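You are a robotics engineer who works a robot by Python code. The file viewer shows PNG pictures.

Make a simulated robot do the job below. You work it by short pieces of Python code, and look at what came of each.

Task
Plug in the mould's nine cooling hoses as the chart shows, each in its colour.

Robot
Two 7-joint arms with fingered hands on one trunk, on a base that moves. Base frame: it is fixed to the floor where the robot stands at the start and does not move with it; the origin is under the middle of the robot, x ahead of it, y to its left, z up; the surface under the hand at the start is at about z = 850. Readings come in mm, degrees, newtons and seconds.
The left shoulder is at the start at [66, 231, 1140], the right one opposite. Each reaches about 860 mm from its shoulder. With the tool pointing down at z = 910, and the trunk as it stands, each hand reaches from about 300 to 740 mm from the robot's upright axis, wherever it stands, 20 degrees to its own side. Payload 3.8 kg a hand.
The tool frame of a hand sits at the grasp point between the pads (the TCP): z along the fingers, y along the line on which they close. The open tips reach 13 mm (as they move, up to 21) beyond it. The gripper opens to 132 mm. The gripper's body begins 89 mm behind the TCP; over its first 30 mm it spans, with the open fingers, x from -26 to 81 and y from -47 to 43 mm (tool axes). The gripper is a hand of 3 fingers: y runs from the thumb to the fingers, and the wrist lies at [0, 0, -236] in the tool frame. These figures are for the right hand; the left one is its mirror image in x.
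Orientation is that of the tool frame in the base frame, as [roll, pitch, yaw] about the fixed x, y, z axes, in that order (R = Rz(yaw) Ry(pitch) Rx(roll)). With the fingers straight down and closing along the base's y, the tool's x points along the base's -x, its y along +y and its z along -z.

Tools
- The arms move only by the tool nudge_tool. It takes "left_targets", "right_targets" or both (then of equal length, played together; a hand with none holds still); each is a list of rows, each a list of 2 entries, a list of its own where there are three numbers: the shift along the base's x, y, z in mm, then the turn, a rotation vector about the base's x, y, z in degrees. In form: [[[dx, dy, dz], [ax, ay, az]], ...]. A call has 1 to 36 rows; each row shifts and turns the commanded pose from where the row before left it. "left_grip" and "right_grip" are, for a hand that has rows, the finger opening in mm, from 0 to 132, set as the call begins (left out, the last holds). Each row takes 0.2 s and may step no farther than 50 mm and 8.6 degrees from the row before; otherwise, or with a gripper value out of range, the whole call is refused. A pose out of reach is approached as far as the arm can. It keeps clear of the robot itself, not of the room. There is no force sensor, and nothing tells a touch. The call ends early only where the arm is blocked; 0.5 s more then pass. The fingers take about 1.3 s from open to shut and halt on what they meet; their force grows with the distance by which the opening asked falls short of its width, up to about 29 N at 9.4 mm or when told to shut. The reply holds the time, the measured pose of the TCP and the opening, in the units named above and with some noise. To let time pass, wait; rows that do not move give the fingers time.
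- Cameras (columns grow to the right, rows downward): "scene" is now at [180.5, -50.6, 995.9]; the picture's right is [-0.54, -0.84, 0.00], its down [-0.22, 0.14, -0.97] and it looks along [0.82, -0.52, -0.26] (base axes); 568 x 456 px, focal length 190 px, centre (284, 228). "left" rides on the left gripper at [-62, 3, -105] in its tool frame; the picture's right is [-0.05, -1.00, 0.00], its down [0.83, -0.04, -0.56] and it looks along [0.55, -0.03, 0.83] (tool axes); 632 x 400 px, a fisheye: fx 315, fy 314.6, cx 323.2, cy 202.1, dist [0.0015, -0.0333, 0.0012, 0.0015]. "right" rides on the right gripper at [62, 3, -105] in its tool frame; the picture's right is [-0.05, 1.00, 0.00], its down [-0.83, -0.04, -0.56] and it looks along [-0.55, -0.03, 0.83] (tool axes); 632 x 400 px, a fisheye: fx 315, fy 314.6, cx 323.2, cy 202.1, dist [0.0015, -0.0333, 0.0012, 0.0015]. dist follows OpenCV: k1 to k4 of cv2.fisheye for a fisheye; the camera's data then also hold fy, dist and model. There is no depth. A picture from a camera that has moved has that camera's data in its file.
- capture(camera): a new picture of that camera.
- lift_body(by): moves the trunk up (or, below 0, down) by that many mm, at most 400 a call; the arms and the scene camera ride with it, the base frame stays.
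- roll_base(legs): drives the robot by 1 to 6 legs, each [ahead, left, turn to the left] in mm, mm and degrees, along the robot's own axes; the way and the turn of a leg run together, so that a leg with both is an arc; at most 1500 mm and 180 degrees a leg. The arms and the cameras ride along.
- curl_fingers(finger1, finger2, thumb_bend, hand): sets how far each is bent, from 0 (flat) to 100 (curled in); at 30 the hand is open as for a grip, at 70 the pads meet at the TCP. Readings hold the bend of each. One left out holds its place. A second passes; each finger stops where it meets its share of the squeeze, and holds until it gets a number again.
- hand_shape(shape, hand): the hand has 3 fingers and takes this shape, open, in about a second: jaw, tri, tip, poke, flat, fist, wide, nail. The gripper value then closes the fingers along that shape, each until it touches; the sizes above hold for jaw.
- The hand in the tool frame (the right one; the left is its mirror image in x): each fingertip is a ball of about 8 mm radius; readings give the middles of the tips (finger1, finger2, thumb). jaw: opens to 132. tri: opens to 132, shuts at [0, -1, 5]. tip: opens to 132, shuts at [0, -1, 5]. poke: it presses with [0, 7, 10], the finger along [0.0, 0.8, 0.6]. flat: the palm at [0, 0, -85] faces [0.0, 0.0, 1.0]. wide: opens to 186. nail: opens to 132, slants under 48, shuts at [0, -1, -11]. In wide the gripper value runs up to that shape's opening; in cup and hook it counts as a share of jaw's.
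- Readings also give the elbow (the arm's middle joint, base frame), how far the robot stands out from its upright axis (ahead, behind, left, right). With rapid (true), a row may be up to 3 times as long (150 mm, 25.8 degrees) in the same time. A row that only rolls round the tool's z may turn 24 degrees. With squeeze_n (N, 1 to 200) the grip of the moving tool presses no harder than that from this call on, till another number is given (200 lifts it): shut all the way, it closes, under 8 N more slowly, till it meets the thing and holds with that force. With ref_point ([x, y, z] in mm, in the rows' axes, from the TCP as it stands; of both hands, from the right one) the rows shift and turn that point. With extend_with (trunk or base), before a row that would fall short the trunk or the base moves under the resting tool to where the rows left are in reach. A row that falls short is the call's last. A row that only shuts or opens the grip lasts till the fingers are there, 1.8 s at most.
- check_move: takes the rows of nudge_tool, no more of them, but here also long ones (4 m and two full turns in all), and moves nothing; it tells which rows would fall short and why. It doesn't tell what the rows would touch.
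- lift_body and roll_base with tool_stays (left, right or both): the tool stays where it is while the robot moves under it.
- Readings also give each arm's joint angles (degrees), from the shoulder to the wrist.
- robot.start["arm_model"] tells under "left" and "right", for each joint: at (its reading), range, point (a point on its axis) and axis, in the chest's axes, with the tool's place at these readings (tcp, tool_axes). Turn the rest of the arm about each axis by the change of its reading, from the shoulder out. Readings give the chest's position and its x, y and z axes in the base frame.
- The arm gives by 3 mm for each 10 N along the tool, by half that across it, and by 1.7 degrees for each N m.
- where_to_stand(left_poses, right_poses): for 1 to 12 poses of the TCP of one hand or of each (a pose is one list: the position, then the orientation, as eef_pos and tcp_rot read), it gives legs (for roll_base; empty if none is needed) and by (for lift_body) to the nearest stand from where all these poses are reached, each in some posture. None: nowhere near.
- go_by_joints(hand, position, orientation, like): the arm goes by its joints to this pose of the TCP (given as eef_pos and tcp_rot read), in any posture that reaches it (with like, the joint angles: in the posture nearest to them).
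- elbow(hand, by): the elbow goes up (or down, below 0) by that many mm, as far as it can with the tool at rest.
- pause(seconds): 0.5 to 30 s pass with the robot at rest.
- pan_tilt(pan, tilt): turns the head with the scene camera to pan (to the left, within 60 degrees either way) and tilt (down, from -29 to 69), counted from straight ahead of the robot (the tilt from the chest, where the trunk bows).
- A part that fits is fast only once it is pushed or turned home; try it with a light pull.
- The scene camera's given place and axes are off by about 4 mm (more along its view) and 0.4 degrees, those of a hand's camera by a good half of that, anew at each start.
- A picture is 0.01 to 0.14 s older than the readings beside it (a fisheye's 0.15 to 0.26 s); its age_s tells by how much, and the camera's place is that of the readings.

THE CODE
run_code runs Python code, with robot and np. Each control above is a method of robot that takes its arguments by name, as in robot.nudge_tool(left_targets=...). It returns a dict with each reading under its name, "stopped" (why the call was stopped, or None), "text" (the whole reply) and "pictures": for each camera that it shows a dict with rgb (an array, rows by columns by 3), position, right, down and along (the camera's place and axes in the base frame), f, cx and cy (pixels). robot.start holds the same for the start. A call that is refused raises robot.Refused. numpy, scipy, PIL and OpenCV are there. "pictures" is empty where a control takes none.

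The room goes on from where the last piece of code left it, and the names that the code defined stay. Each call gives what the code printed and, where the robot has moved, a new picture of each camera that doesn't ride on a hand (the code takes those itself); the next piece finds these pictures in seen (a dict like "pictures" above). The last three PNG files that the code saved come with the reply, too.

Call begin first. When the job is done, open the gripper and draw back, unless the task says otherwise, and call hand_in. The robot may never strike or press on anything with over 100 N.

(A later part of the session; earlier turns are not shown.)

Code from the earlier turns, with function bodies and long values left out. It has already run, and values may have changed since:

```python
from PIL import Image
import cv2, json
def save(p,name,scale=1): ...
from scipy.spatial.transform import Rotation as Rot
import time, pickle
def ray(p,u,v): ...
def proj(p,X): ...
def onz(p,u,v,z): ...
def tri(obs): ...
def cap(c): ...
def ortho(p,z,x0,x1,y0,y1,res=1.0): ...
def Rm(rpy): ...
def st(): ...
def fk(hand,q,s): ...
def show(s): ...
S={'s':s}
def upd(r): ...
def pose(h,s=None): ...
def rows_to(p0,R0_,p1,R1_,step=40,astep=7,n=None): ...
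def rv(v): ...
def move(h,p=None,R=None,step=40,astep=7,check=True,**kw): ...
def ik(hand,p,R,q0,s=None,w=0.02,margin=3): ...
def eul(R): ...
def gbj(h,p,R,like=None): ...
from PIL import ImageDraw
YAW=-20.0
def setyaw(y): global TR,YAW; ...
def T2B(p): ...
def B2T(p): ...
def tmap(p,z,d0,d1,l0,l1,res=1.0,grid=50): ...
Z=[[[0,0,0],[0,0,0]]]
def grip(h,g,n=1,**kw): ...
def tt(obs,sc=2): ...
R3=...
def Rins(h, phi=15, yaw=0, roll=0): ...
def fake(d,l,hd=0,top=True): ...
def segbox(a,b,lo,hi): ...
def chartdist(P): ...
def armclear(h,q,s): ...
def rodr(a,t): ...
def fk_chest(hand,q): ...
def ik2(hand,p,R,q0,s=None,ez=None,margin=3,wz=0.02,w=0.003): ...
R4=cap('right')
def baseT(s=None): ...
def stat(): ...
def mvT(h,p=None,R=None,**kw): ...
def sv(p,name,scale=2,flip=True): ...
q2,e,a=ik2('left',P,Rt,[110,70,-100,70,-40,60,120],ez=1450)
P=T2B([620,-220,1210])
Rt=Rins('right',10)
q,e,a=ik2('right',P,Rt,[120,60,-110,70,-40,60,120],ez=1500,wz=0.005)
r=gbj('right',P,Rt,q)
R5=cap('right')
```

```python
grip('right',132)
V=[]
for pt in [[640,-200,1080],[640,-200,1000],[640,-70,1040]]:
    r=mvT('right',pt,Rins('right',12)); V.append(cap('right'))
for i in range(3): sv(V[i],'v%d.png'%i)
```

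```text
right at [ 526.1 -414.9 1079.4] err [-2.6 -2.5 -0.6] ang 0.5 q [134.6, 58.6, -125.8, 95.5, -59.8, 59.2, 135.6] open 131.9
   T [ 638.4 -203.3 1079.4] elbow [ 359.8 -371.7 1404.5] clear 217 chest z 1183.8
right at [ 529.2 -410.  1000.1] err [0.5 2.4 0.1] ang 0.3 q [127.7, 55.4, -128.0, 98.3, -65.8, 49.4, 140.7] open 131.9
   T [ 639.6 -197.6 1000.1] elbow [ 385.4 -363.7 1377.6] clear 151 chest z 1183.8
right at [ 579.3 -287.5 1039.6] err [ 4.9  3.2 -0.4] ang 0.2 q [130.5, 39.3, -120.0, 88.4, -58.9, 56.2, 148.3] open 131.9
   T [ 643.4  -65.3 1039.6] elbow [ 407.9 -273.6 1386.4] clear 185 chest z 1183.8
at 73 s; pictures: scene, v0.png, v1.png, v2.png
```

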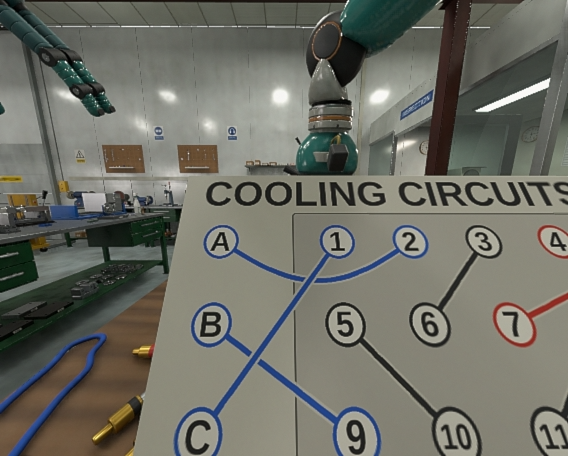

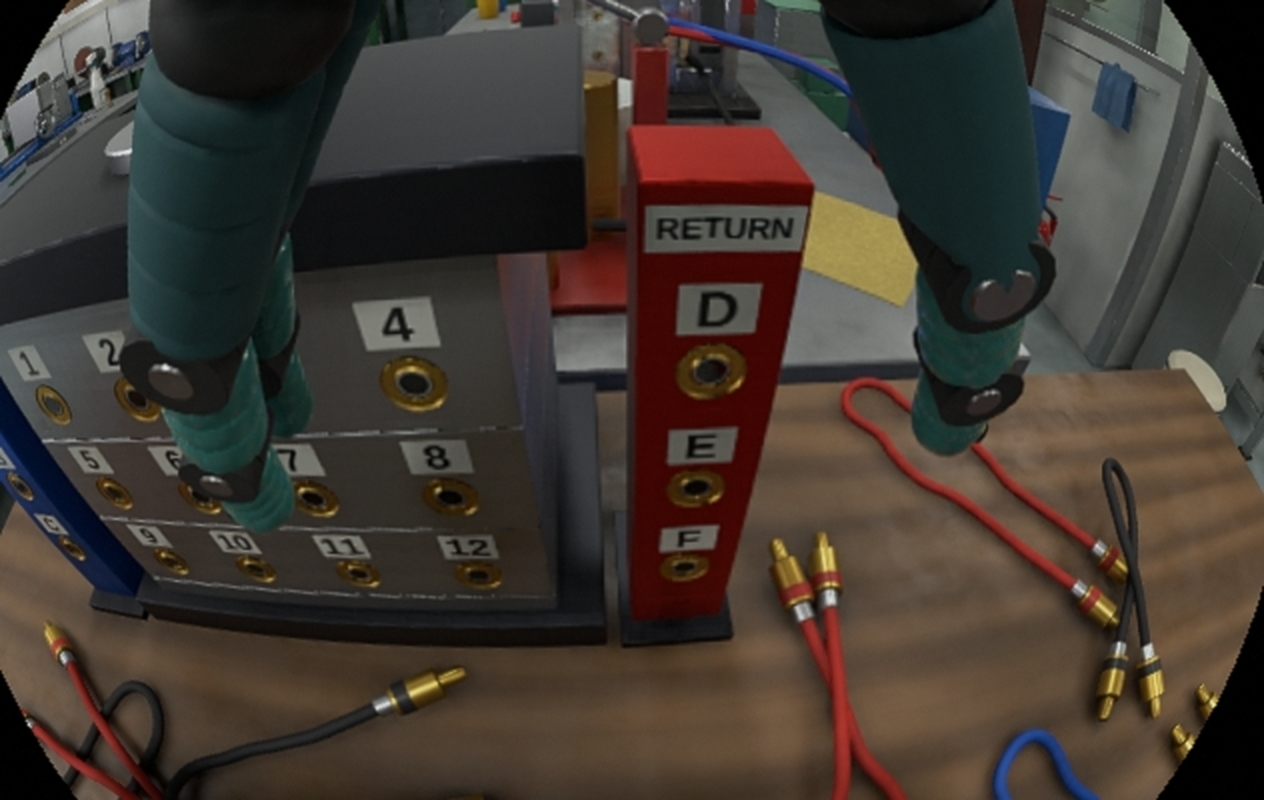

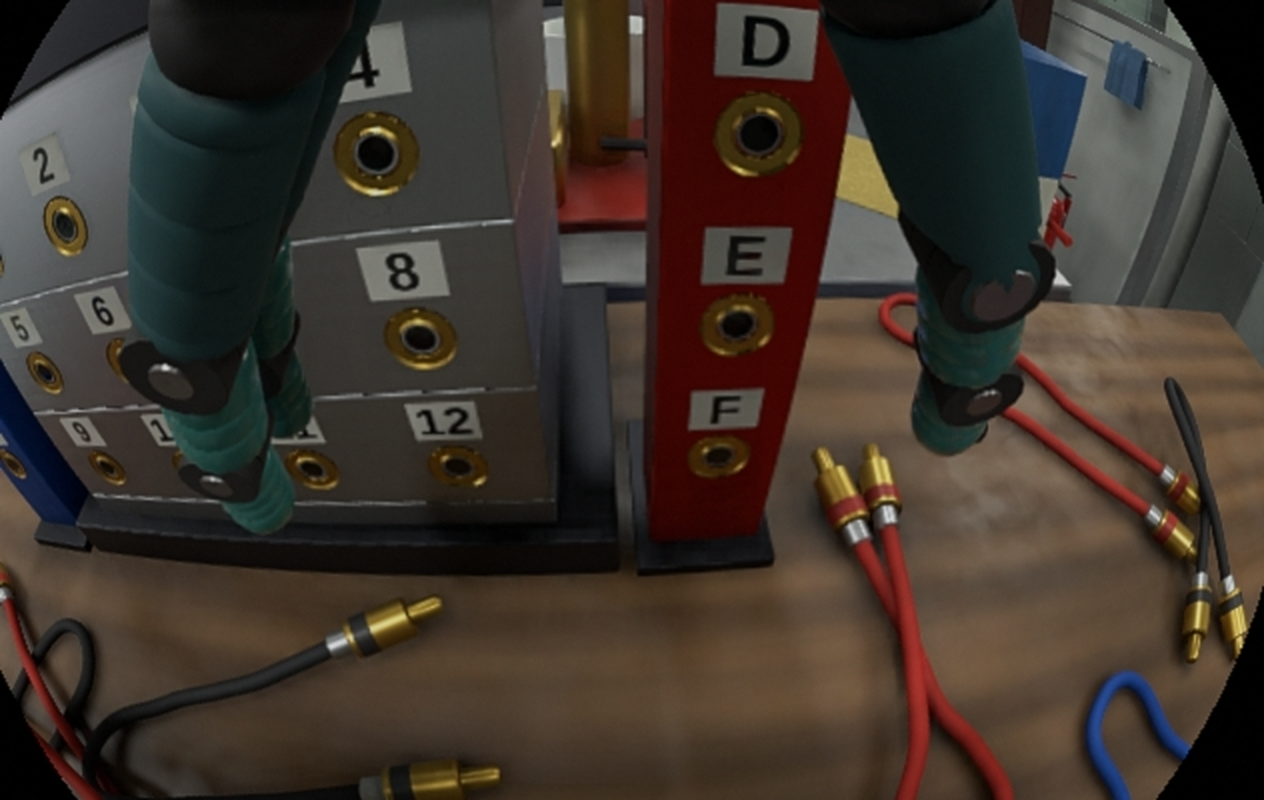

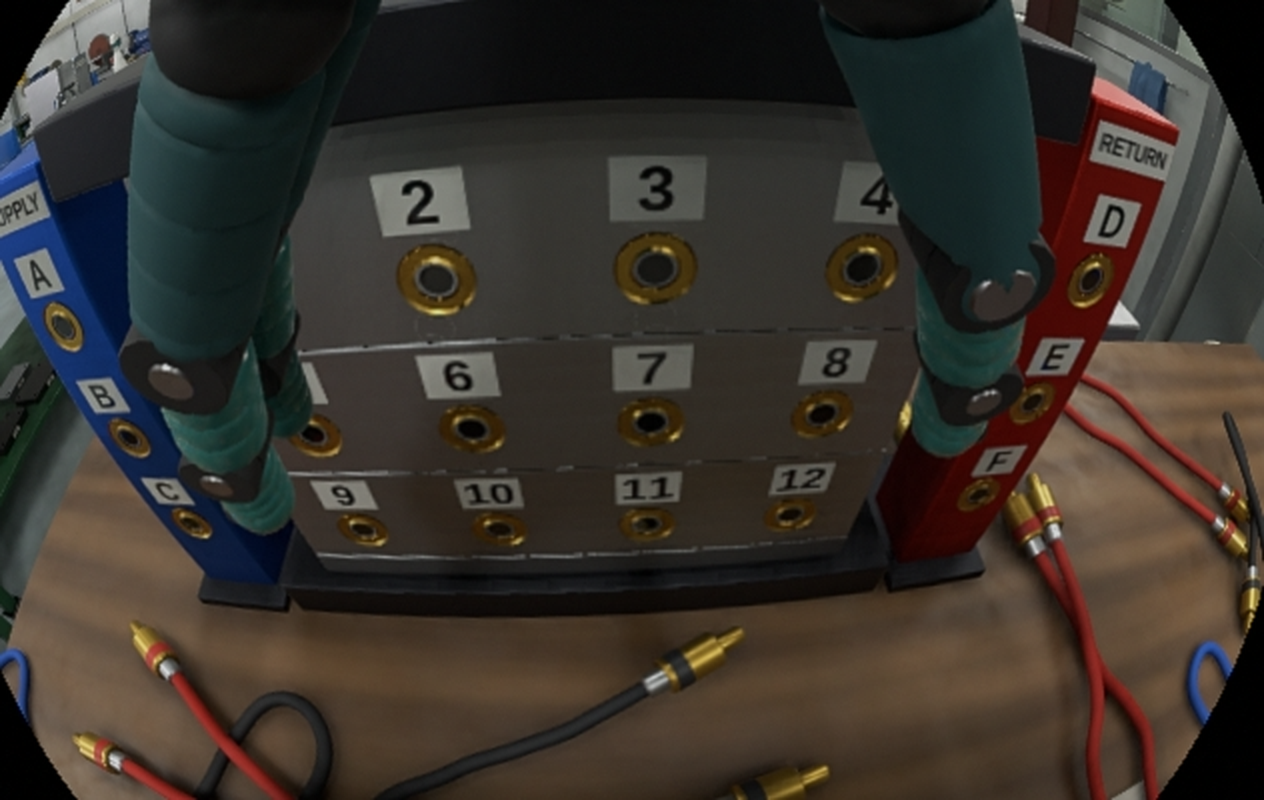

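```python
def uf(u,v,sc=2):  # from flipped enlarged picture to raw pixel
    return 631-((u+0.5)/sc-0.5), 399-((v+0.5)/sc-0.5)
obs={0:{'4':(414,383),'8':(451,496),'12':(478,574),'D':(711,370),'E':(695,488),'F':(684,566),'7':(314,498),'11':(358,573),'10':(256,568),'9':(171,561),'5':(114,493),'1':(53,405),'B':(20,486),'C':(72,547)},
1:{'4':(376,153),'8':(421,339),'12':(458,466),'D':(758,133),'E':(737,324),'F':(718,456),'2':(65,226),'5':(44,372),'9':(107,467),'11':(313,469),'C':(12,464)},
2:{'2':(436,278),'3':(655,267),'4':(862,268),'6':(472,428),'7':(650,421),'8':(821,413),'9':(363,528),'10':(499,528),'11':(648,523),'12':(791,514),'A':(64,326),'B':(129,437),'C':(191,523),'D':(1092,279),'E':(1031,403),'F':(979,494),'5':(314,436)}}
names=['A','B','C']+[str(i) for i in range(1,13)]+['D','E','F']
for n in names:
    o=[(V[i],*uf(*obs[i][n])) for i in obs if n in obs[i]]
    if len(o)>1:
        X,e=tri(o); print(n,B2T(X),e)
```

```text
B [702.  133.3 975.9] [0.7, 0.9]
C [700.7 131.9 917.5] [0.7, 0.6, 0.7]
2 [ 701.8  -20.5 1036.8] [0.1, 0.0]
4 [ 702.4 -140.7 1036. ] [1.2, 1.5, 0.8]
5 [700.   36.9 977.7] [0.7, 0.5, 0.5]
7 [703.9 -80.5 973.7] [0.8, 1.0]
8 [ 703.1 -140.7  974.9] [0.8, 0.6, 0.4]
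9 [701.3  38.3 916.9] [0.9, 0.4, 1.1]
10 [703.3 -20.2 913.6] [0.7, 0.9]
11 [701.7 -81.1 916. ] [0.5, 0.1, 0.6]
12 [ 701.6 -141.   916. ] [0.4, 0.3, 0.2]
D [ 701.2 -235.7 1036.8] [0.6, 1.1, 0.5]
E [ 701.9 -236.   975.3] [0.7, 1.6, 0.6]
F [ 701.5 -236.3  915.7] [0.2, 0.3, 0.1]
at 73 s; pictures: none, as the robot has not moved
```

```python
PORT={}
for i,z in enumerate([1036,976,916]):
    PORT['ABC'[i]]=np.array([702,133.,z]); PORT['DEF'[i]]=np.array([702,-236.,z])
    for j in range(4): PORT[str(4*i+j+1)]=np.array([702,39.-60*j,z])
def plane(p,o,ex,ey,w,h,res=0.2,grid=5,T=True,marks=()):
    # o centre, ex to the picture's right, ey to the picture's up (table axes)
    o=np.array(o,float); ex=np.array(ex,float); ey=np.array(ey,float)
    xs=np.arange(-w/2,w/2,res); ys=np.arange(h/2,-h/2,-res)
    P=o+xs[None,:,None]*ex+ys[:,None,None]*ey
    uv=proj(p,T2B(P) if T else P).astype(np.float32)
    im=Image.fromarray(cv2.remap(p['rgb'],uv[...,0],uv[...,1],cv2.INTER_CUBIC)); dr=ImageDraw.Draw(im,'RGBA')
    if grid:
        for x in np.arange(-(w//2//grid)*grid,w/2,grid):
            X=(x+w/2)/res; dr.line([(X,0),(X,im.height)],fill=(0,255,0,130) if x==0 else (255,255,255,45)); 
            if x%(2*grid)==0: dr.text((X+2,2),'%d'%x,fill=(255,255,0,255))
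        for y in np.arange(-(h//2//grid)*grid,h/2,grid):
            Y=(h/2-y)/res; dr.line([(0,Y),(im.width,Y)],fill=(0,255,0,130) if y==0 else (255,255,255,45))
            if y%(2*grid)==0: dr.text((2,Y),'%d'%y,fill=(255,255,0,255))
    return im
def hcat(ims): 
    W=sum(i.width for i in ims); H=max(i.height for i in ims); o=Image.new('RGB',(W,H)); x=0
    for i in ims: o.paste(i,(x,0)); x+=i.width
    return o
def vcat(ims): 
    W=max(i.width for i in ims); H=sum(i.height for i in ims); o=Image.new('RGB',(W,H)); x=0
    for i in ims: o.paste(i,(0,x)); x+=i.height
    return o
face=lambda p,n,w=36,res=0.12: plane(p,PORT[n],[0,-1,0],[0,0,1],w,w,res)
vcat([hcat([face(V[1],n) for n in ['4','D','8','12']]),hcat([face(V[2],n) for n in ['3','A','D','11']])]).save('v0.png')
def pz(p,u,v,z=857.5,fl=True): 
    return B2T(onz(p,*(uf(u,v) if fl else ((u+.5)/2-.5,(v+.5)/2-.5)),z))
for o in [[(V[0],465,673),(V[1],441,602),(V[2],743,633)],[(V[0],382,706),(V[1],338,644),(V[2],655,682)]]:
    X,e=tri([(p,*uf(u,v)) for p,u,v in o]); print(B2T(X),e)
a=pz(V[1],441,602); b=pz(V[1],338,644); ex=(a-b)/np.linalg.norm(a-b); ey=np.cross([0,0,1],ex)
vcat([plane(V[1],a-25*ex,ex,ey,90,36,0.1),plane(V[2],a-25*ex,ex,ey,90,36,0.1)]).save('v1.png')
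```

```text
[ 673.8 -124.6  860.1] [1.0, 0.7, 0.5]
[652. -82. 862.] [0.8, 0.4, 1.1]
at 73 s; pictures: v0.png, v1.png
```

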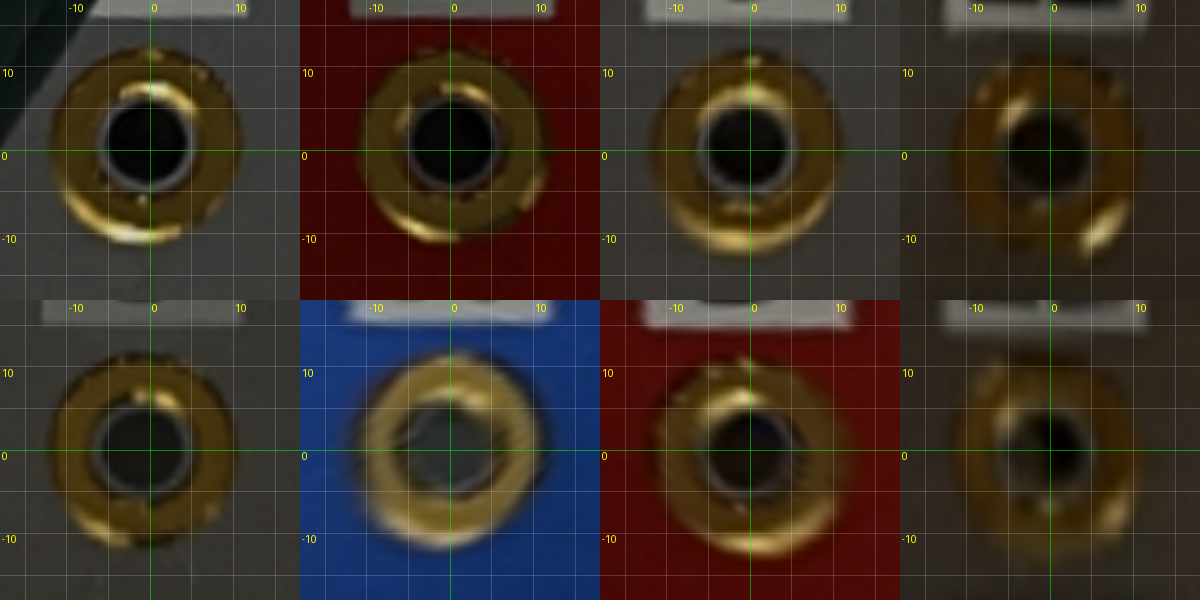

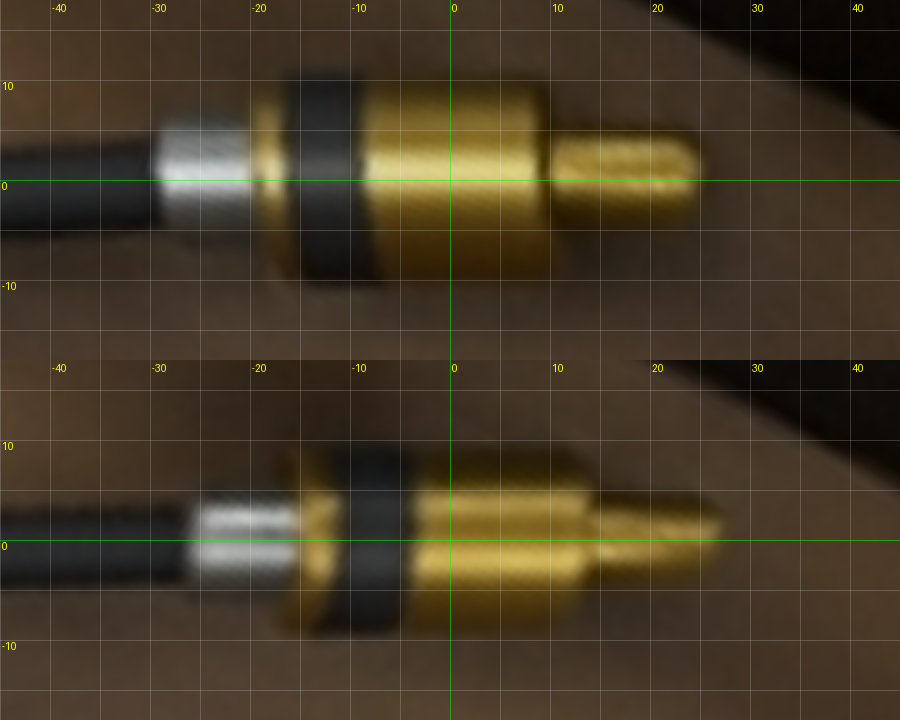

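```python
r=grip('right',16)
r=mvT('right',[620,-100,1160],Rins('right',15))
G=cap('right'); sv(G,'v0.png')
r=upd(robot.pan_tilt(pan=-25,tilt=-29)); p=cap('scene'); s=S['s']
def circ(dr,p,C,rad,sc,col):
    v=C-np.array(p['position']); v/=np.linalg.norm(v); a=np.cross(v,[0,0,1.]); a/=np.linalg.norm(a); b=np.cross(v,a)
    t=np.linspace(0,2*np.pi,40)[:,None]; uv=(proj(p,C+rad*(np.cos(t)*a+np.sin(t)*b))+0.5)*sc
    dr.line([tuple(x) for x in uv],fill=col)
im=Image.fromarray(p['rgb']).resize((568*2,456*2),Image.LANCZOS); dr=ImageDraw.Draw(im)
P_,T_,pts,_=fk('right',s['right_joint angles'],s)
for t in [0,0.25,0.5,0.75,1]: circ(dr,p,pts[5]+(pts[3]-pts[5])*t,45,2,(255,255,0))
for zz in [-180,-140,-105]: circ(dr,p,P_+T_[:,2]*zz,35,2,(255,0,0))
im.save('s.png')
# left camera looks at the right hand from the side
stat()
```

```text
right at [ 545.7 -311.1 1161.8] err [0.5 0.6 1.8] ang 0.4 q [141.6, 49.8, -117.1, 91.4, -55.2, 67.4, 144.5] open 15.1
   T [ 620.3  -99.2 1161.8] elbow [ 354.2 -314.6 1439.1] clear 284 chest z 1183.7
t 78.5 base [117.3  -4.3  -0.2] chest [ 102.1    0.9 1183.8]
  left [ 618.8  330.9 1223.5] q [160.3, 83.2, -138.2, 103.0, -68.6, 63.0, 125.7] elbow [ 233.1  464.8 1417.8] open 131.6 clear 397
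  right [ 620.   -99.9 1162.1] q [141.7, 49.8, -117.1, 91.6, -55.2, 67.3, 144.6] elbow [ 357.8 -317.1 1435.5] open 15.1 clear 284
at 78 s; pictures: scene, v0.png, s.png
```

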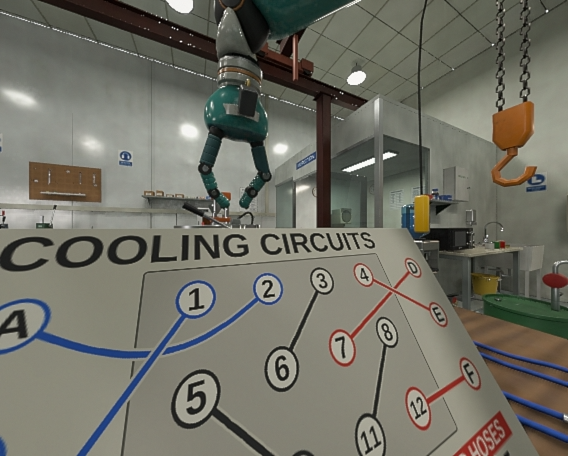

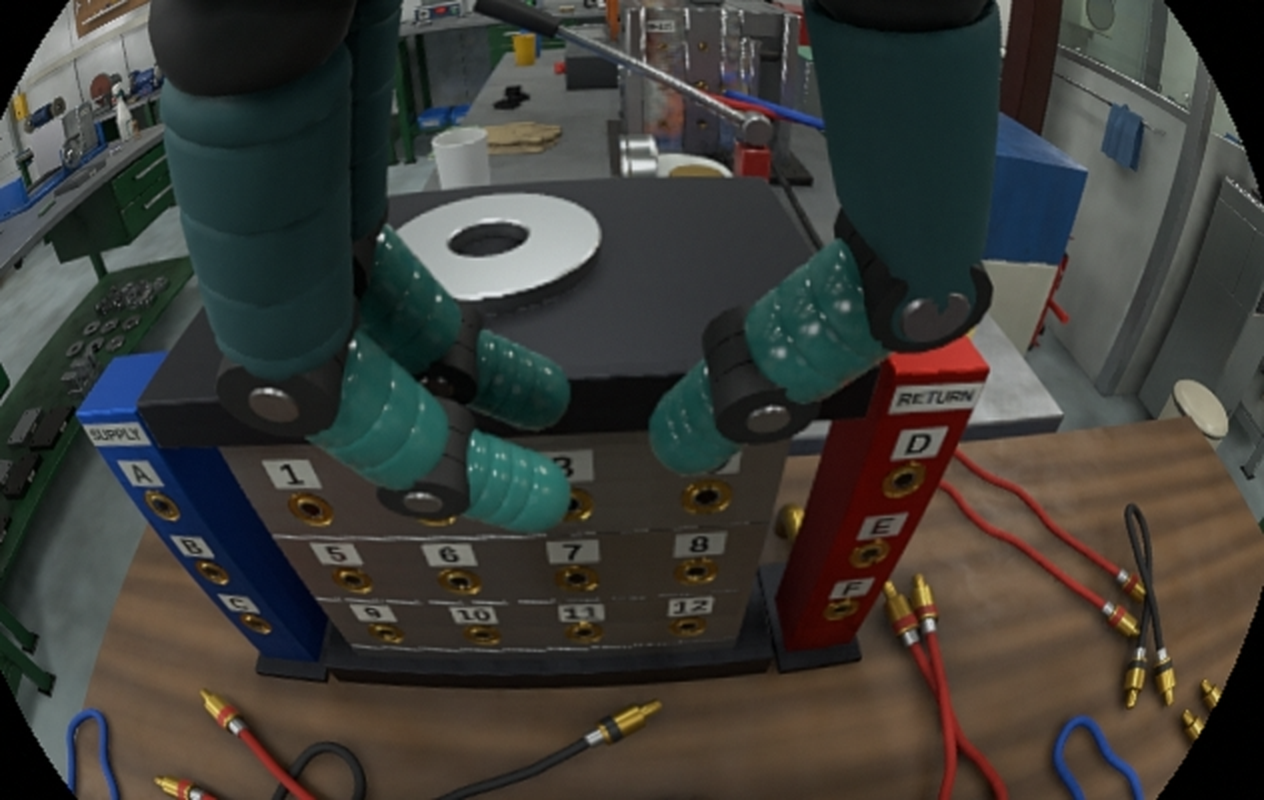

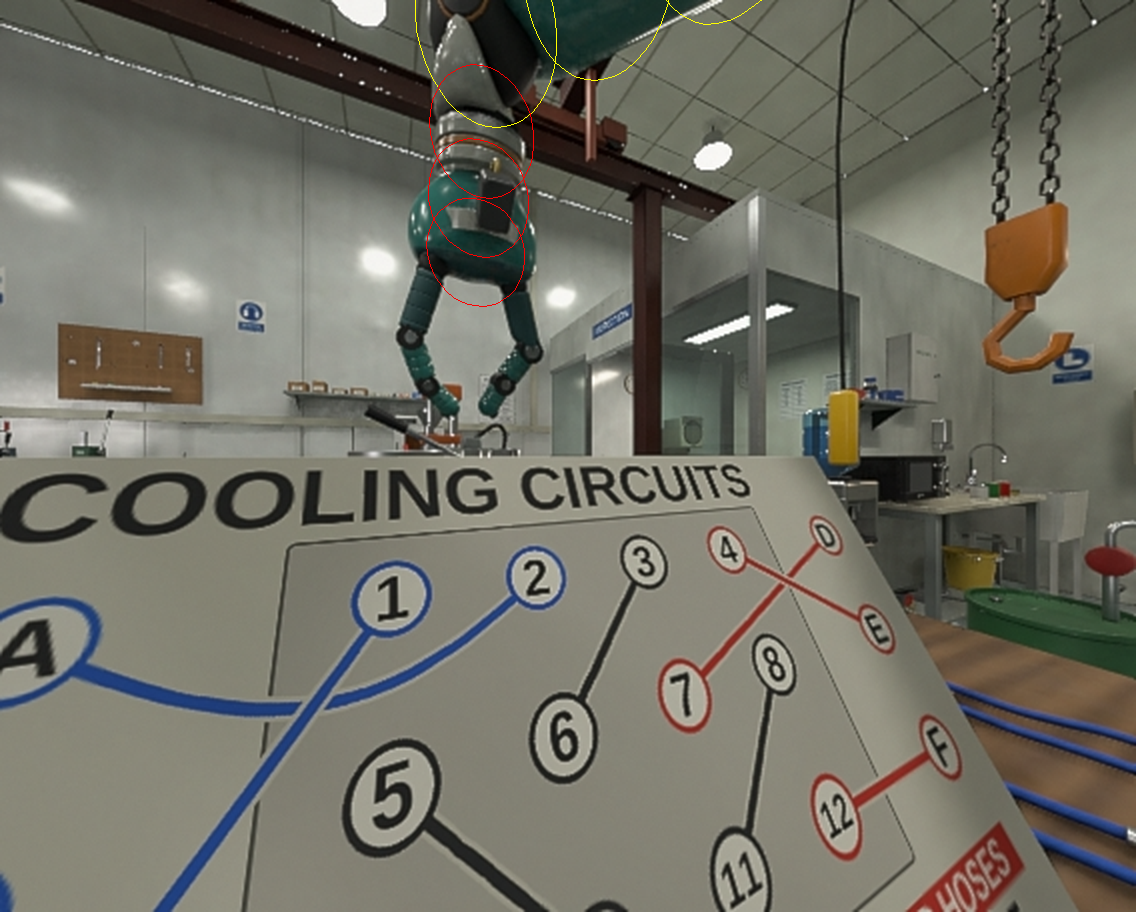

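```python
def toolcam(p,h,s=None):
    P,R=pose(h,s); q=dict(p); q['position']=R.T@(np.array(p['position'])-P)
    for k in ['right','down','along']: q[k]=R.T@np.array(p[k])
    return q
Gt=toolcam(G,'right'); print(Gt['position'])
def onx(p,u,v,x):
    d=ray(p,u,v); o=np.array(p['position']); return o+d*(x-o[0])/d[0]
for nm,u,v,x in [('f mid',272,402,22),('f dist',420,502,21),('t mid',930,318,11),('t dist',768,418,10),('f1 tip',530,492,12),('f2 tip',535,392,-12),('t tip',690,435,0)]:
    print(nm,onx(Gt,*uf(u,v),x))
print(S['s']['right_fingertips'])
def best(h,pt,R,bd,bl,hd=0,seeds=None):
    s=fake(bd,bl,hd); out=[]
    for q0 in (seeds or [[120,60,-110,70,-40,60,100],[120,60,-110,70,-40,60,-60]]):
        q,e,a=ik2(h,T2B(pt),R,q0,s,ez=1400,wz=0.01)
        if e<1 and a<0.5: c,el=armclear(h,q,s); out.append((c,q,el))
    return max(out,key=lambda x:x[0]) if out else None
for nm,h,pt,yaw in [('Kb2','right',[597,-125,865],-78),('Kb2','left',[597,-125,865],-78),('Rc2','left',[587,185,865],90),('Rc2','right',[587,185,865],90),('Ka','left',[490,120,865],150)]:
    for bl in [-400,-200,0,200,400]:
        b=best(h,pt,Rins(h,15,yaw),150,bl)
        if b: print(nm,h,bl,round(b[0]),b[1],b[2])
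```

```text
[  61.6    1.9 -104.4]
f mid [ 22.   42.  -46.6]
f dist [ 21.   31.2 -15. ]
t mid [ 11.  -44.3 -44.2]
t dist [ 10.  -25.6 -18. ]
f1 tip [12.  15.4  1.4]
f2 tip [-12.   15.1   3.8]
t tip [  0.  -15.9   3.8]
[[12.5, 15.4, 4.6], [-12.3, 14.6, 5.4], [-0.3, -17.2, 3.4]]
Kb2 right -200 53 [ 125.2   -7.  -137.7   61.4  -32.3   57.7 -131.8] [ 430.2 -246.3 1274.7]
Kb2 right 0 70 [ 127.2   19.5 -144.    96.1  -53.1   39.2 -127.3] [ 463.6 -177.  1343.1]
Kb2 right 200 64 [ 118.7   53.8 -144.   104.7  -81.5   43.9 -132.7] [ 439.9 -172.3 1332.3]
Kb2 right 400 46 [ 110.4   75.8 -144.    89.6  -79.    44.4 -166.5] [ 368.8  -76.7 1300.4]
Kb2 left -400 57 [ 116.    63.7 -144.   102.1  -42.4   28.1   28.3] [ 412.5   22.4 1321.9]
Kb2 left -200 71 [ 124.3   31.7 -144.   101.8  -24.7   16.5   42. ] [ 468.1   47.5 1344.8]
Kb2 left 0 63 [ 125.6    4.6 -135.7   77.5  -16.1   26.4   55.9] [ 452.2   98.5 1305.9]
Rc2 left -400 56 [ 105.9   77.9 -142.6   79.8  -71.5   47.2 -169. ] [ 361.1   88.  1286. ]
Rc2 left -200 89 [ 116.3   61.9 -144.   102.1  -80.4   47.2 -131.5] [ 418.3  214.  1323.2]
Rc2 left 0 97 [ 124.6   29.6 -144.   100.4  -59.8   41.5 -117.3] [ 468.7  236.  1344.1]
Rc2 left 200 97 [ 128.    -0.2 -140.7   74.5  -30.4   51.4 -122.9] [ 439.4  274.5 1305.4]
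Rc2 right 0 58 [ 123.5   -3.5 -134.1   63.7  -11.3   35.7   44. ] [ 441.   -62.6 1276. ]
Rc2 right 200 75 [ 126.6   21.4 -144.    96.5   -5.7   19.9   21. ] [ 465.7   12.  1342.8]
Rc2 right 400 68 [ 118.1   55.2 -144.   103.8  -37.9   26.6   21.2] [ 436.9   20.1 1330.3]
Ka left -400 22 [ 111.2   84.6 -144.    95.6  -70.9   57.9 -105.3] [ 327.8  104.3 1300.5]
Ka left -200 41 [ 118.7   62.3 -144.   113.7  -68.6   49.   -72.8] [ 414.1  212.5 1333.5]
Ka left 0 44 [ 129.1   23.7 -144.   107.8  -34.5   36.7  -70.1] [ 458.9  197.1 1359.3]
Ka left 200 45 [ 128.6   -0.9 -132.2   78.4  -19.7   52.3  -64.6] [ 433.9  267.  1307.8]
at 78 s; pictures: none, as the robot has not moved
```

```python
TZ=852.
BOX={'mould':([702,-172,852],[870,70,1080]),'top':([691,-203,1076],[885,100,1112]),'bplate':([691,-205,852],[885,100,878]),
     'red':([702,-260,852],[752,-212,1098]),'blue':([702,109,852],[752,157,1100]),'redb':([690,-274,852],[775,-205,860]),'blueb':([690,102,852],[775,168,860]),
     'pipeR':([750,-256,852],[825,-216,935]),'pipeB':([750,113,852],[825,153,935]),
     'table':([298,-850,800],[888,338,TZ])}
def tridist(P):
    q=P[:,[0,2]]; V3=np.array([[347,852.],[497,1114.],[534,852.]]); dm=np.full(len(P),1e9); ins=np.ones(len(P),bool)
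    for i in range(3):
        a=V3[i]; b=V3[(i+1)%3]; t=np.clip((q-a)@(b-a)/((b-a)@(b-a)),0,1); dm=np.minimum(dm,np.linalg.norm(q-(a+t[:,None]*(b-a)),axis=1))
        ins&=((b-a)[0]*(q-a)[:,1]-(b-a)[1]*(q-a)[:,0])<=0
    dm[ins]=0
    return dm
def obst(P):
    out={}
    for k,(lo,hi) in BOX.items(): out[k]=np.linalg.norm(np.maximum(np.maximum(np.array(lo)-P,P-np.array(hi)),0),axis=1)
    out['chart']=np.minimum(chartdist(P),np.hypot(tridist(P),np.maximum(np.maximum(-268-P[:,1],P[:,1]-16),0)))
    return out
def handsph(h,g):
    yt=g/2+8; yd=25+0.38*g; ym=40+0.17*g; L_=[]
    for x,sg in [(12,1),(-12,1),(0,-1)]:
        L_+=[('tip',x,sg*yt,5 if sg>0 else 4,8),('dj',x,sg*yd,-16,10.5),('md',x,sg*(yd+ym)/2,-31,11),('mj',x,sg*ym,-46,12),('px',x,sg*(ym+33)/2,-64,13),('px',x,sg*33,-82,14)]
    L_+=[('palm',0,17,-115,28),('palm',0,-17,-115,28),('neck',0,0,-150,32),('neck',0,0,-185,32),('wrist',0,0,-236,47),('cam',62,3,-105,19),('cam',68,3,-118,17),('stalk',40,0,-122,15)]
    A=np.array([l[1:] for l in L_],float)
    if h=='left': A[:,0]*=-1
    return [l[0] for l in L_],A
def clearance(h,P,R,g,q=None,s=None,skip=()):
    nm,A=handsph(h,g); C=A[:,:3]@R.T+P; rad=A[:,3]
    if q is not None:
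        _,_,pts,_=fk(h,q,s or S['s']); t=np.linspace(0,1,12)[:,None]
        C=np.vstack([C,pts[5]+(pts[3]-pts[5])*t,pts[3]+(pts[1]-pts[3])*t]); rad=np.r_[rad,46+10*t[:,0],np.full(12,60)]; nm=nm+['fore']*12+['upper']*12
    res=[]
    for k,dv in obst(B2T(C)).items():
        c=dv-rad
        if k in skip: c=np.where(np.array([n in('tip','dj') for n in nm]),99,c)
        i=np.argmin(c); res.append((round(float(c[i]),1),k,nm[i]))
    return sorted(res)
def pathcheck(h,p1,R1_,g=None,skip=(),n=8):
    s=S['s']; p0,R0_=pose(h); g=s[h+'_opening'] if g is None else g; q=np.array(s[h+'_joint angles'])
    w=Rot.from_matrix(R1_@R0_.T).as_rotvec(degrees=True); worst=(1e9,)
    for t in np.linspace(0,1,n+1)[1:]:
        P=p0+(p1-p0)*t; R=rv(w*t)@R0_; q,e,a=ik2(h,P,R,q,s,margin=0.5,w=0.02)
        c=clearance(h,P,R,g,q,s,skip)[0]
        if c<worst: worst=c+(round(t,2),)
    return worst
def go(h,p=None,R=None,fine=False,step=35,astep=7,minc=6,skip=(),g=None,quiet=False,**kw):
    p0,R0_=pose(h); P=p0 if p is None else T2B(p); R=R0_ if R is None else R
    if g is not None: kw[h+'_grip']=float(g)
    gg=S['s'][h+'_opening']
    w=pathcheck(h,P,R,max(gg,g or 0),skip)
    if w[0]<minc: raise RuntimeError('too near: %s'%(w,))
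    rows=rows_to(p0,R0_,P,R,step,astep)
    t=robot.check_move(**{h+'_targets':rows if len(rows)<=36 else rows_to(p0,R0_,P,R,n=36)})['text']
    if 'would fall short' in t: raise RuntimeError(t)
    for i in range(0,len(rows),36):
        r=upd(robot.nudge_tool(**{h+'_targets':rows[i:i+36]},**kw))
        if r['stopped']: raise RuntimeError('stopped '+str(r['stopped']))
    kw.pop(h+'_grip',None)
    for it in range(3 if fine else 0):
        upd(robot.pause(seconds=0.5)); p0,R0_=pose(h)
        if np.linalg.norm(p0-P)<0.7 and np.linalg.norm(Rot.from_matrix(R0_@R.T).as_rotvec(degrees=True))<0.5: break
        upd(robot.nudge_tool(**{h+'_targets':rows_to(p0,R0_,P,R,step,astep)}))
    s=S['s']; p0,R0_=pose(h)
    if not quiet: print(h,'T',B2T(p0),'err',B2T(p0-P),'ang %.1f'%np.linalg.norm(Rot.from_matrix(R0_@R.T).as_rotvec(degrees=True)),'q',np.round(s[h+'_joint angles']).astype(int),'open',s[h+'_opening'],'clr',clearance(h,p0,R0_,s[h+'_opening'],s[h+'_joint angles'],s,skip)[0],'path',w[0])
    return s
for d in [[0,0,0],[0,20,0],[0,0,0],[0,-20,0],[0,0,0],[3,0,0],[-3,0,0]]:
    r=upd(robot.nudge_tool(right_targets=[[list(map(float,T2B(d))),[0,0,0]]])); print(d,B2T(r['right_eef_pos']),r['time_s'],B2T(r['chest position']))
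```

```text
[0, 0, 0] [ 620.   -99.9 1162. ] 78.8 [ 102.1    0.9 1183.8]
[0, 20, 0] [ 617.6  -81.5 1161.3] 79.6 [ 102.     0.4 1183.8]
[0, 0, 0] [ 619.8  -81.9 1160.4] 79.9 [ 102.2    1.  1183.8]
[0, -20, 0] [ 619.7 -103.3 1162.5] 80.7 [ 102.2    1.3 1183.8]
[0, 0, 0] [ 619.2 -104.4 1161.3] 81.2 [ 102.1    0.9 1183.8]
[3, 0, 0] [ 622.1 -103.2 1162.2] 81.6 [ 102.1    0.9 1183.8]
[-3, 0, 0] [ 619.8 -103.1 1162.6] 82.1 [ 102.     0.9 1183.8]
at 82 s; pictures: scene
```

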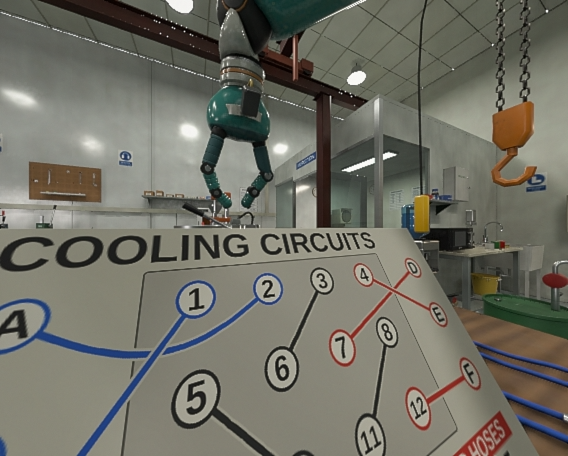

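```python
def ony(p,u,v,y):
    d=ray(p,u,v); o=np.array(p['position']); return o+d*(y-o[1])/d[1]
for u,v,y in [(700,790,0),(703,740,0),(720,700,0),(760,665,0),(800,630,0),(697,560,90),(696,450,-90),(735,560,-90),(778,335,-90),(745,325,-90)]:
    print((u,v),ony(R3,u/2,v/2,y))
```

```text
(700, 790) [122.3   0.  919.1]
(703, 740) [115.4   0.  848.3]
(720, 700) [ 90.1   0.  789.5]
(760, 665) [ 31.6   0.  737.7]
(800, 630) [-32.8   0.  683.5]
(697, 560) [101.1  90.  454.1]
(696, 450) [ 98.  -90.  368.3]
(735, 560) [ 59.3 -90.  619.2]
(778, 335) [-113.4  -90.   -33.4]
(745, 325) [-45.9 -90.  -87.7]
at 82 s; pictures: none, as the robot has not moved
```

```python
from scipy.optimize import minimize
PL=[('b',11.5,15,3.5,1.8),('b',0,11.5,3.5,3.5),('b',-17,0,8,8),('c',-25,-17,8.2,8.2),('b',-28,-25,8,8),('s',-38,-28,5,5)]
_t=np.linspace(0,2*np.pi,20,endpoint=False)
def frame(a):
    a=a/np.linalg.norm(a); u=np.cross(a,[0.1,0.13,1.]); u/=np.linalg.norm(u); return a,u,np.cross(a,u)
def plugpolys(p,X,a):
    a,u,v=frame(np.array(a,float)); ring=np.cos(_t)[:,None]*u+np.sin(_t)[:,None]*v
    sc=(np.array(p['position'])-X)@a; out=[]
    for c,s0,s1,r0,r1 in PL:
        uv=proj(p,np.vstack([X+a*s0+r0*ring,X+a*s1+r1*ring]))
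        out.append((max(s0-sc,sc-s1,0),c,cv2.convexHull(uv.astype(np.float32))[:,0]))
    return sorted(out,key=lambda o:-o[0])
def sig(x): return np.tanh(x)
def classmaps(rgb,col):
    f=rgb.astype(np.float32)+4; R_,G_,B_=f[...,0],f[...,1],f[...,2]; mx=f.max(-1); mn=f.min(-1)
    brass=np.minimum(sig((0.56-B_/G_)/0.1),np.minimum(sig((G_/R_-0.5)/0.08),sig((1.0-G_/R_)/0.04)))
    hi=np.minimum(sig((R_-170)/20),np.minimum(sig((0.85-B_/G_)/0.05),sig((G_/R_-0.7)/0.05))); brass=np.maximum(brass,hi)
    silver=np.minimum(sig((0.2-(mx-mn)/mx)/0.06),sig((mx-75)/20))
    if col=='red': band=sig((0.5-G_/R_)/0.08)
    elif col=='blue': band=sig((B_/G_-1.3)/0.12)
    else: band=np.minimum(sig((0.17-(mx-mn)/mx)/0.06),sig((85-mx)/20))
    fing=np.minimum(sig((G_/R_-1.25)/0.08),sig((1.3-B_/G_)/0.1))*0.5+0.5
    return {k:m*(1-fing) for k,m in [('b',brass),('s',silver),('c',band)]}
def fitplug(views,X0,a0,col,z=None,level=False,prior=None,hw=None):
    # X0 shoulder point, a0 toward the tip, in the frame of the views' data
    X0=np.array(X0,float); a0,u0,v0=frame(np.array(a0,float)); U=4; data=[]
    for p in views:
        al=np.vstack([o[2] for o in plugpolys(p,X0,a0)]); m=max(14,int(0.45*np.ptp(al,axis=0).max()))
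        x0,y0=np.maximum(al.min(0).astype(int)-m,0); x1,y1=al.max(0).astype(int)+m
        crop=p['rgb'][y0:y1,x0:x1]
        if crop.size==0: continue
        crop=cv2.resize(crop,None,fx=U,fy=U,interpolation=cv2.INTER_CUBIC); cm=classmaps(crop,col)
        data.append((p,np.array([x0,y0]),np.stack([np.zeros_like(cm['b']),cm['b'],cm['s']*0.8,cm['c']*(0.4 if col=='black' else 0.7)]),np.ptp(al,axis=0).max()))
    def unpack(x):
        X=X0+x[0]*a0+x[1]*u0+x[2]*v0; a=a0+(x[3]*u0+x[4]*v0)/25
        if level: a[2]=0
        if z is not None: X=X.copy(); X[2]=z
        return X,a/np.linalg.norm(a)
    def cost(x):
        X,a=unpack(x); tot=0
        for p,o,M,sz in data:
            lab=np.zeros(M.shape[1:],np.uint8)
            for _,c,poly in plugpolys(p,X,a):
                cv2.fillConvexPoly(lab,np.round(((poly-o+0.5)*U-0.5)*16).astype(np.int32),{'b':1,'s':2,'c':3}[c],cv2.LINE_8,4)
            tot-=sum(M[k][lab==k].sum() for k in (1,2,3))/U**2/sz
        if prior is not None: tot+=np.sum((x/np.array(prior))**2)*0.02
        return tot+1e-5*np.sum(x**2)
    x=np.zeros(5)
    for stp in [4,2,1]:
        o=minimize(cost,x,method='Nelder-Mead',options=dict(initial_simplex=np.vstack([x,x+np.eye(5)*stp]),xatol=0.08,fatol=1e-3,maxfev=350)); x=o.x
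    X,a=unpack(x); return X,a,o.fun
def overlay(p,X,a,size=380,extra=(),flip=True,pad=0.95):
    pol=plugpolys(p,X,a); al=np.vstack([o[2] for o in pol]+[proj(p,np.array([e])) for e in extra]); c=(al.min(0)+al.max(0))/2; hw=max(np.ptp(al,axis=0).max()*pad,25); k=size/(2*hw)
    sg=-1 if flip else 1
    M=np.array([[sg*k,0,size/2-sg*k*c[0]],[0,sg*k,size/2-sg*k*c[1]]]); im=cv2.warpAffine(p['rgb'],M,(size,size),flags=cv2.INTER_CUBIC)
    f=lambda uv: np.round((uv@M[:,:2].T+M[:,2])*16).astype(np.int32)
    for _,cc,poly in pol: cv2.polylines(im,[f(poly)],True,(255,0,255),1,cv2.LINE_AA,4)
    for e in extra: cv2.circle(im,tuple(map(int,f(proj(p,np.array([e])))[0])),40,(0,255,255),1,cv2.LINE_AA,4)
    return Image.fromarray(im)
t0=time.time()
a0=T2B([21.8,-42.6,0]); a0/=np.linalg.norm(a0)
X,a,f=fitplug(V,T2B([673.8,-124.6,860])-15*a0,a0,'black'); print(B2T(X),B2T(a)*100,f,time.time()-t0)
hcat([overlay(p,X,a) for p in V]).save('v0.png')
```

```text
[ 668.5 -111.5  859.8] [ 44.5 -89.5   3.2] -22.031988527068016 2.3996779918670654
at 82 s; pictures: v0.png
```

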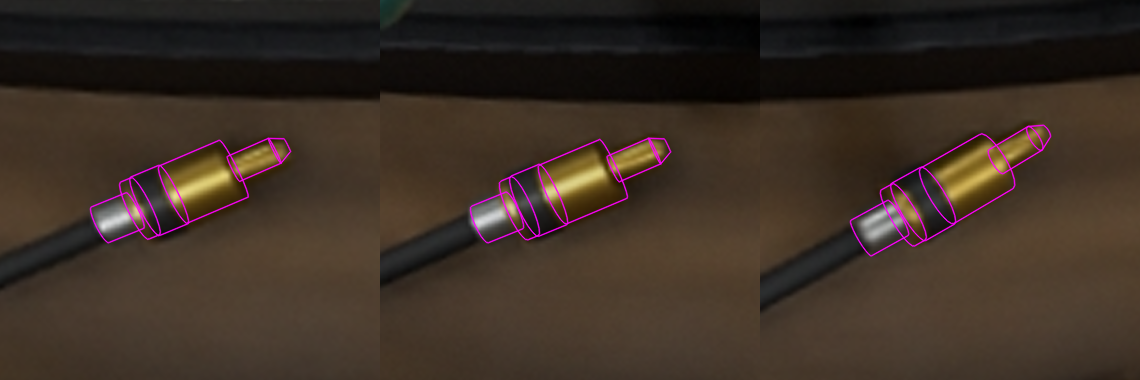

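```python
r=upd(robot.roll_base(legs=[[18,0,0]])); print(baseT())
tip=pz(V[1],499,776,860); fer=pz(V[1],365,789,860); a0=(tip-fer)/np.linalg.norm(tip-fer)
X,a,f=fitplug([V[1],V[2],R4,R5],T2B(tip-15*a0),T2B(a0),'black',z=859.5,level=True); print(B2T(X),B2T(a)*100,f)
BACK=23.0
def grasp_pose(h,X,a,phi=15,back=None,zt=None,roll=0):
    back=BACK if back is None else back
    aT=B2T(a); yaw=np.degrees(np.arctan2(aT[1],aT[0])); R=Rins(h,phi,yaw,roll)
    ah=np.array([aT[0],aT[1],0]); ah/=np.linalg.norm(ah)
    P=B2T(X)-back*ah
    nm,A=handsph(h,16); tips=A[[0,6,12],:3]@R.T
    P[2]=(TZ if zt is None else zt)+8-tips[:,2].min()
    return P,R,yaw
Pg,Rg,yaw=grasp_pose('right',X,a); print(Pg,yaw)
def spin(h,ang,axis=None):
    # turn about the vertical through the TCP
    n=int(np.ceil(abs(ang)/8)); rows=[[[0,0,0],[0,0,float(ang/n)]]]*n
    for i in range(0,n,36):
        t=robot.check_move(**{h+'_targets':rows[i:i+36]})['text']
        if 'would fall short' in t: raise RuntimeError(t)
        r=upd(robot.nudge_tool(**{h+'_targets':rows[i:i+36]}))
        if r['stopped']: raise RuntimeError(r['stopped'])
    print(h,'q',np.round(r[h+'_joint angles']).astype(int))
go('right',[600,-125,1170],Rins('right',0))
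spin('right',360+yaw)
go('right',[Pg[0],Pg[1],1000],Rg,g=45)
stat()
A1=cap('right'); sv(A1,'v0.png')
```

```text
[137.    0.1   0. ]
[ 599.7 -137.9  859.5] [ 25.2 -96.8   0. ] -16.240201688337073
[ 593.9 -115.7  867.9] -75.3940435451016
right T [ 600.3 -123.7 1173.4] err [0.3 1.3 3.4] ang 0.1 q [ 139   51 -114   85  -45   82  136] open 15.1 clr (88.8, 'top', 'tip') path 60.0
right q [ 112   53  -71   85  -69  103 -135]
right T [ 595.8 -116.6 1001.3] err [ 1.9 -1.   1.3] ang 0.4 q [ 103   44  -84   97  -86   95 -122] open 44.4 clr (27.7, 'chart', 'mj') path 25.6
t 94.1 base [137.    0.1   0. ] chest [ 120.4   -1.4 1183.2]
  left [ 636.5  328.3 1225.8] q [160.4, 83.2, -138.1, 103.0, -68.6, 63.1, 125.8] elbow [ 251.2  465.8 1421.4] open 131.6 clear 382
  right [ 595.8 -116.6 1001.3] q [103.0, 44.0, -83.8, 96.6, -86.2, 94.6, -121.5] elbow [ 466.  -334.1 1267.7] open 44.4 clear 137
at 94 s; pictures: scene, v0.png
```

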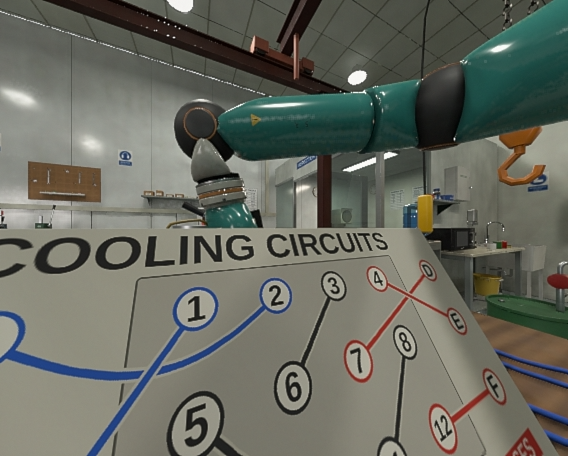

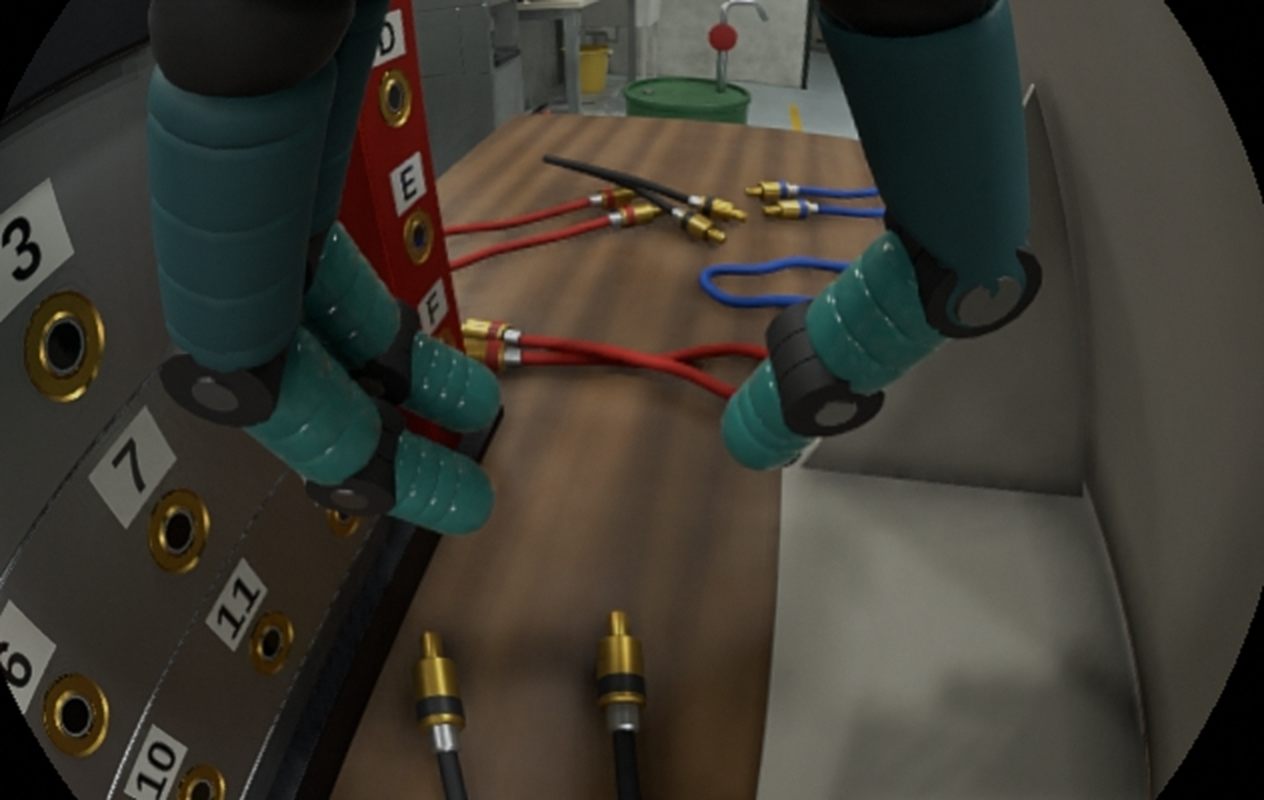

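```python
def elb(h,by=150):
    r=upd(robot.elbow(hand=h,by=by)); print(h,'elbow',B2T(r[h+'_elbow']),'q',np.round(r[h+'_joint angles']).astype(int),r['stopped']); return r
X,a,f=fitplug([A1,V[1]],X,a,'black',level=True); print(B2T(X),B2T(a)*100,f)
Pg,Rg,yaw=grasp_pose('right',X,a); print(Pg,yaw)
elb('right',200)
go('right',[Pg[0],Pg[1],950],Rg)
elb('right',200)
print(pathcheck('right',T2B(Pg),Rg,skip=('table',)))
```

```text
[ 599.9 -138.8  862.1] [ 19.5 -98.1   0. ] -11.476849887451232
[ 595.4 -116.2  867.9] -78.73274639213372
right elbow [ 395.6 -192.8 1423.6] q [ 142   26 -143   96  -39   52 -144] None
right T [ 593.6 -114.5  949.3] err [-1.7  1.8 -0.7] ang 0.6 q [ 134   26 -138   95  -50   51 -132] open 44.2 clr (18.1, 'chart', 'mj') path 20.2
right elbow [ 420.8 -183.9 1392.4] q [ 137   23 -142   96  -44   48 -136] None
(8.8, 'chart', 'mj', np.float64(1.0))
at 98 s; pictures: scene
```

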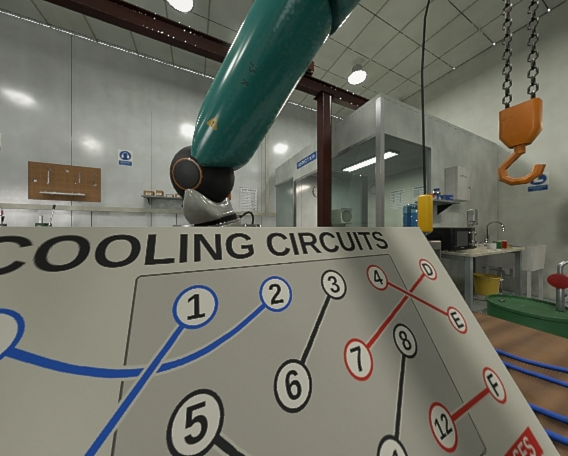

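```python
def obst(P):
    out={}
    for k,(lo,hi) in BOX.items(): out[k]=np.linalg.norm(np.maximum(np.maximum(np.array(lo)-P,P-np.array(hi)),0),axis=1)
    out['chart']=chartdist(P)-2
    td=tridist(P); out['rib']=np.hypot(td,np.maximum(np.minimum(np.abs(P[:,1]-8),np.abs(P[:,1]+262))-8,0))
    return out
go('right',[Pg[0],Pg[1],900],Rg,fine=True,g=36)
A2=cap('right')
X,a,f=fitplug([A2],X,a,'black',level=True,z=860); print(B2T(X),B2T(a)*100,f)
X2,a2,f=fitplug([A2,A1],X,a,'black',level=True); print(B2T(X2),B2T(a2)*100,f)
Pg,Rg,yaw=grasp_pose('right',X,a); print(Pg,yaw)
go('right',Pg+[0,0,4],Rg,fine=True,skip=('table',))
A3=cap('right')
for i in range(6):
    r=upd(robot.nudge_tool(right_targets=[[[0,0,-1.5],[0,0,0]]]+Z)); print(B2T(r['right_eef_pos']),r['right_fingertips'],r['right_tcp_rot'])
A4=cap('right')
hcat([overlay(p,X,a,420) for p in [A2,A3,A4]]).save('v0.png')
```

```text
right T [ 596.5 -115.1  900. ] err [1.2 1.2 0. ] ang 0.4 q [ 126   26 -136   94  -57   49 -126] open 35.8 clr (32.1, 'table', 'tip') path 32.1
[ 602.2 -141.4  860. ] [ 24.  -97.1   0. ] -8.13866790076559
[ 601.8 -140.   861.4] [ 24.  -97.1   0. ] -13.903813284173781
[ 596.6 -119.1  867.9] -76.1231618914794
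right T [ 598.3 -119.2  872.6] err [ 1.7 -0.1  0.7] ang 0.5 q [ 118   29 -128   93  -70   53 -122] open 35.7 clr (19.4, 'chart', 'fore') path 18.6
[ 597.4 -118.8  870.6] [[12.0, 26.0, 4.9], [-12.6, 26.5, 5.4], [0.1, -27.2, 4.5]] [-180.0, 14.6, 83.2]
[ 595.6 -119.2  868. ] [[12.0, 26.0, 4.9], [-12.6, 26.5, 5.4], [0.1, -27.2, 4.5]] [-180.0, 14.6, 83.2]
[ 595.4 -119.   867.7] [[12.0, 26.0, 4.9], [-12.6, 26.5, 5.4], [0.1, -27.2, 4.5]] [179.9, 14.6, 83.1]
[ 597.4 -119.2  867.8] [[11.7, 25.9, 5.9], [-12.6, 26.5, 5.4], [0.1, -27.2, 4.5]] [179.7, 14.5, 83.1]
[ 597.4 -119.2  867.6] [[11.7, 25.9, 5.9], [-12.6, 26.5, 5.4], [0.1, -27.2, 4.5]] [179.6, 14.5, 83.0]
[ 597.8 -119.   867.8] [[11.7, 25.9, 5.9], [-12.6, 26.5, 5.4], [0.1, -27.2, 4.5]] [179.2, 14.4, 82.9]
at 111 s; pictures: scene, v0.png
```

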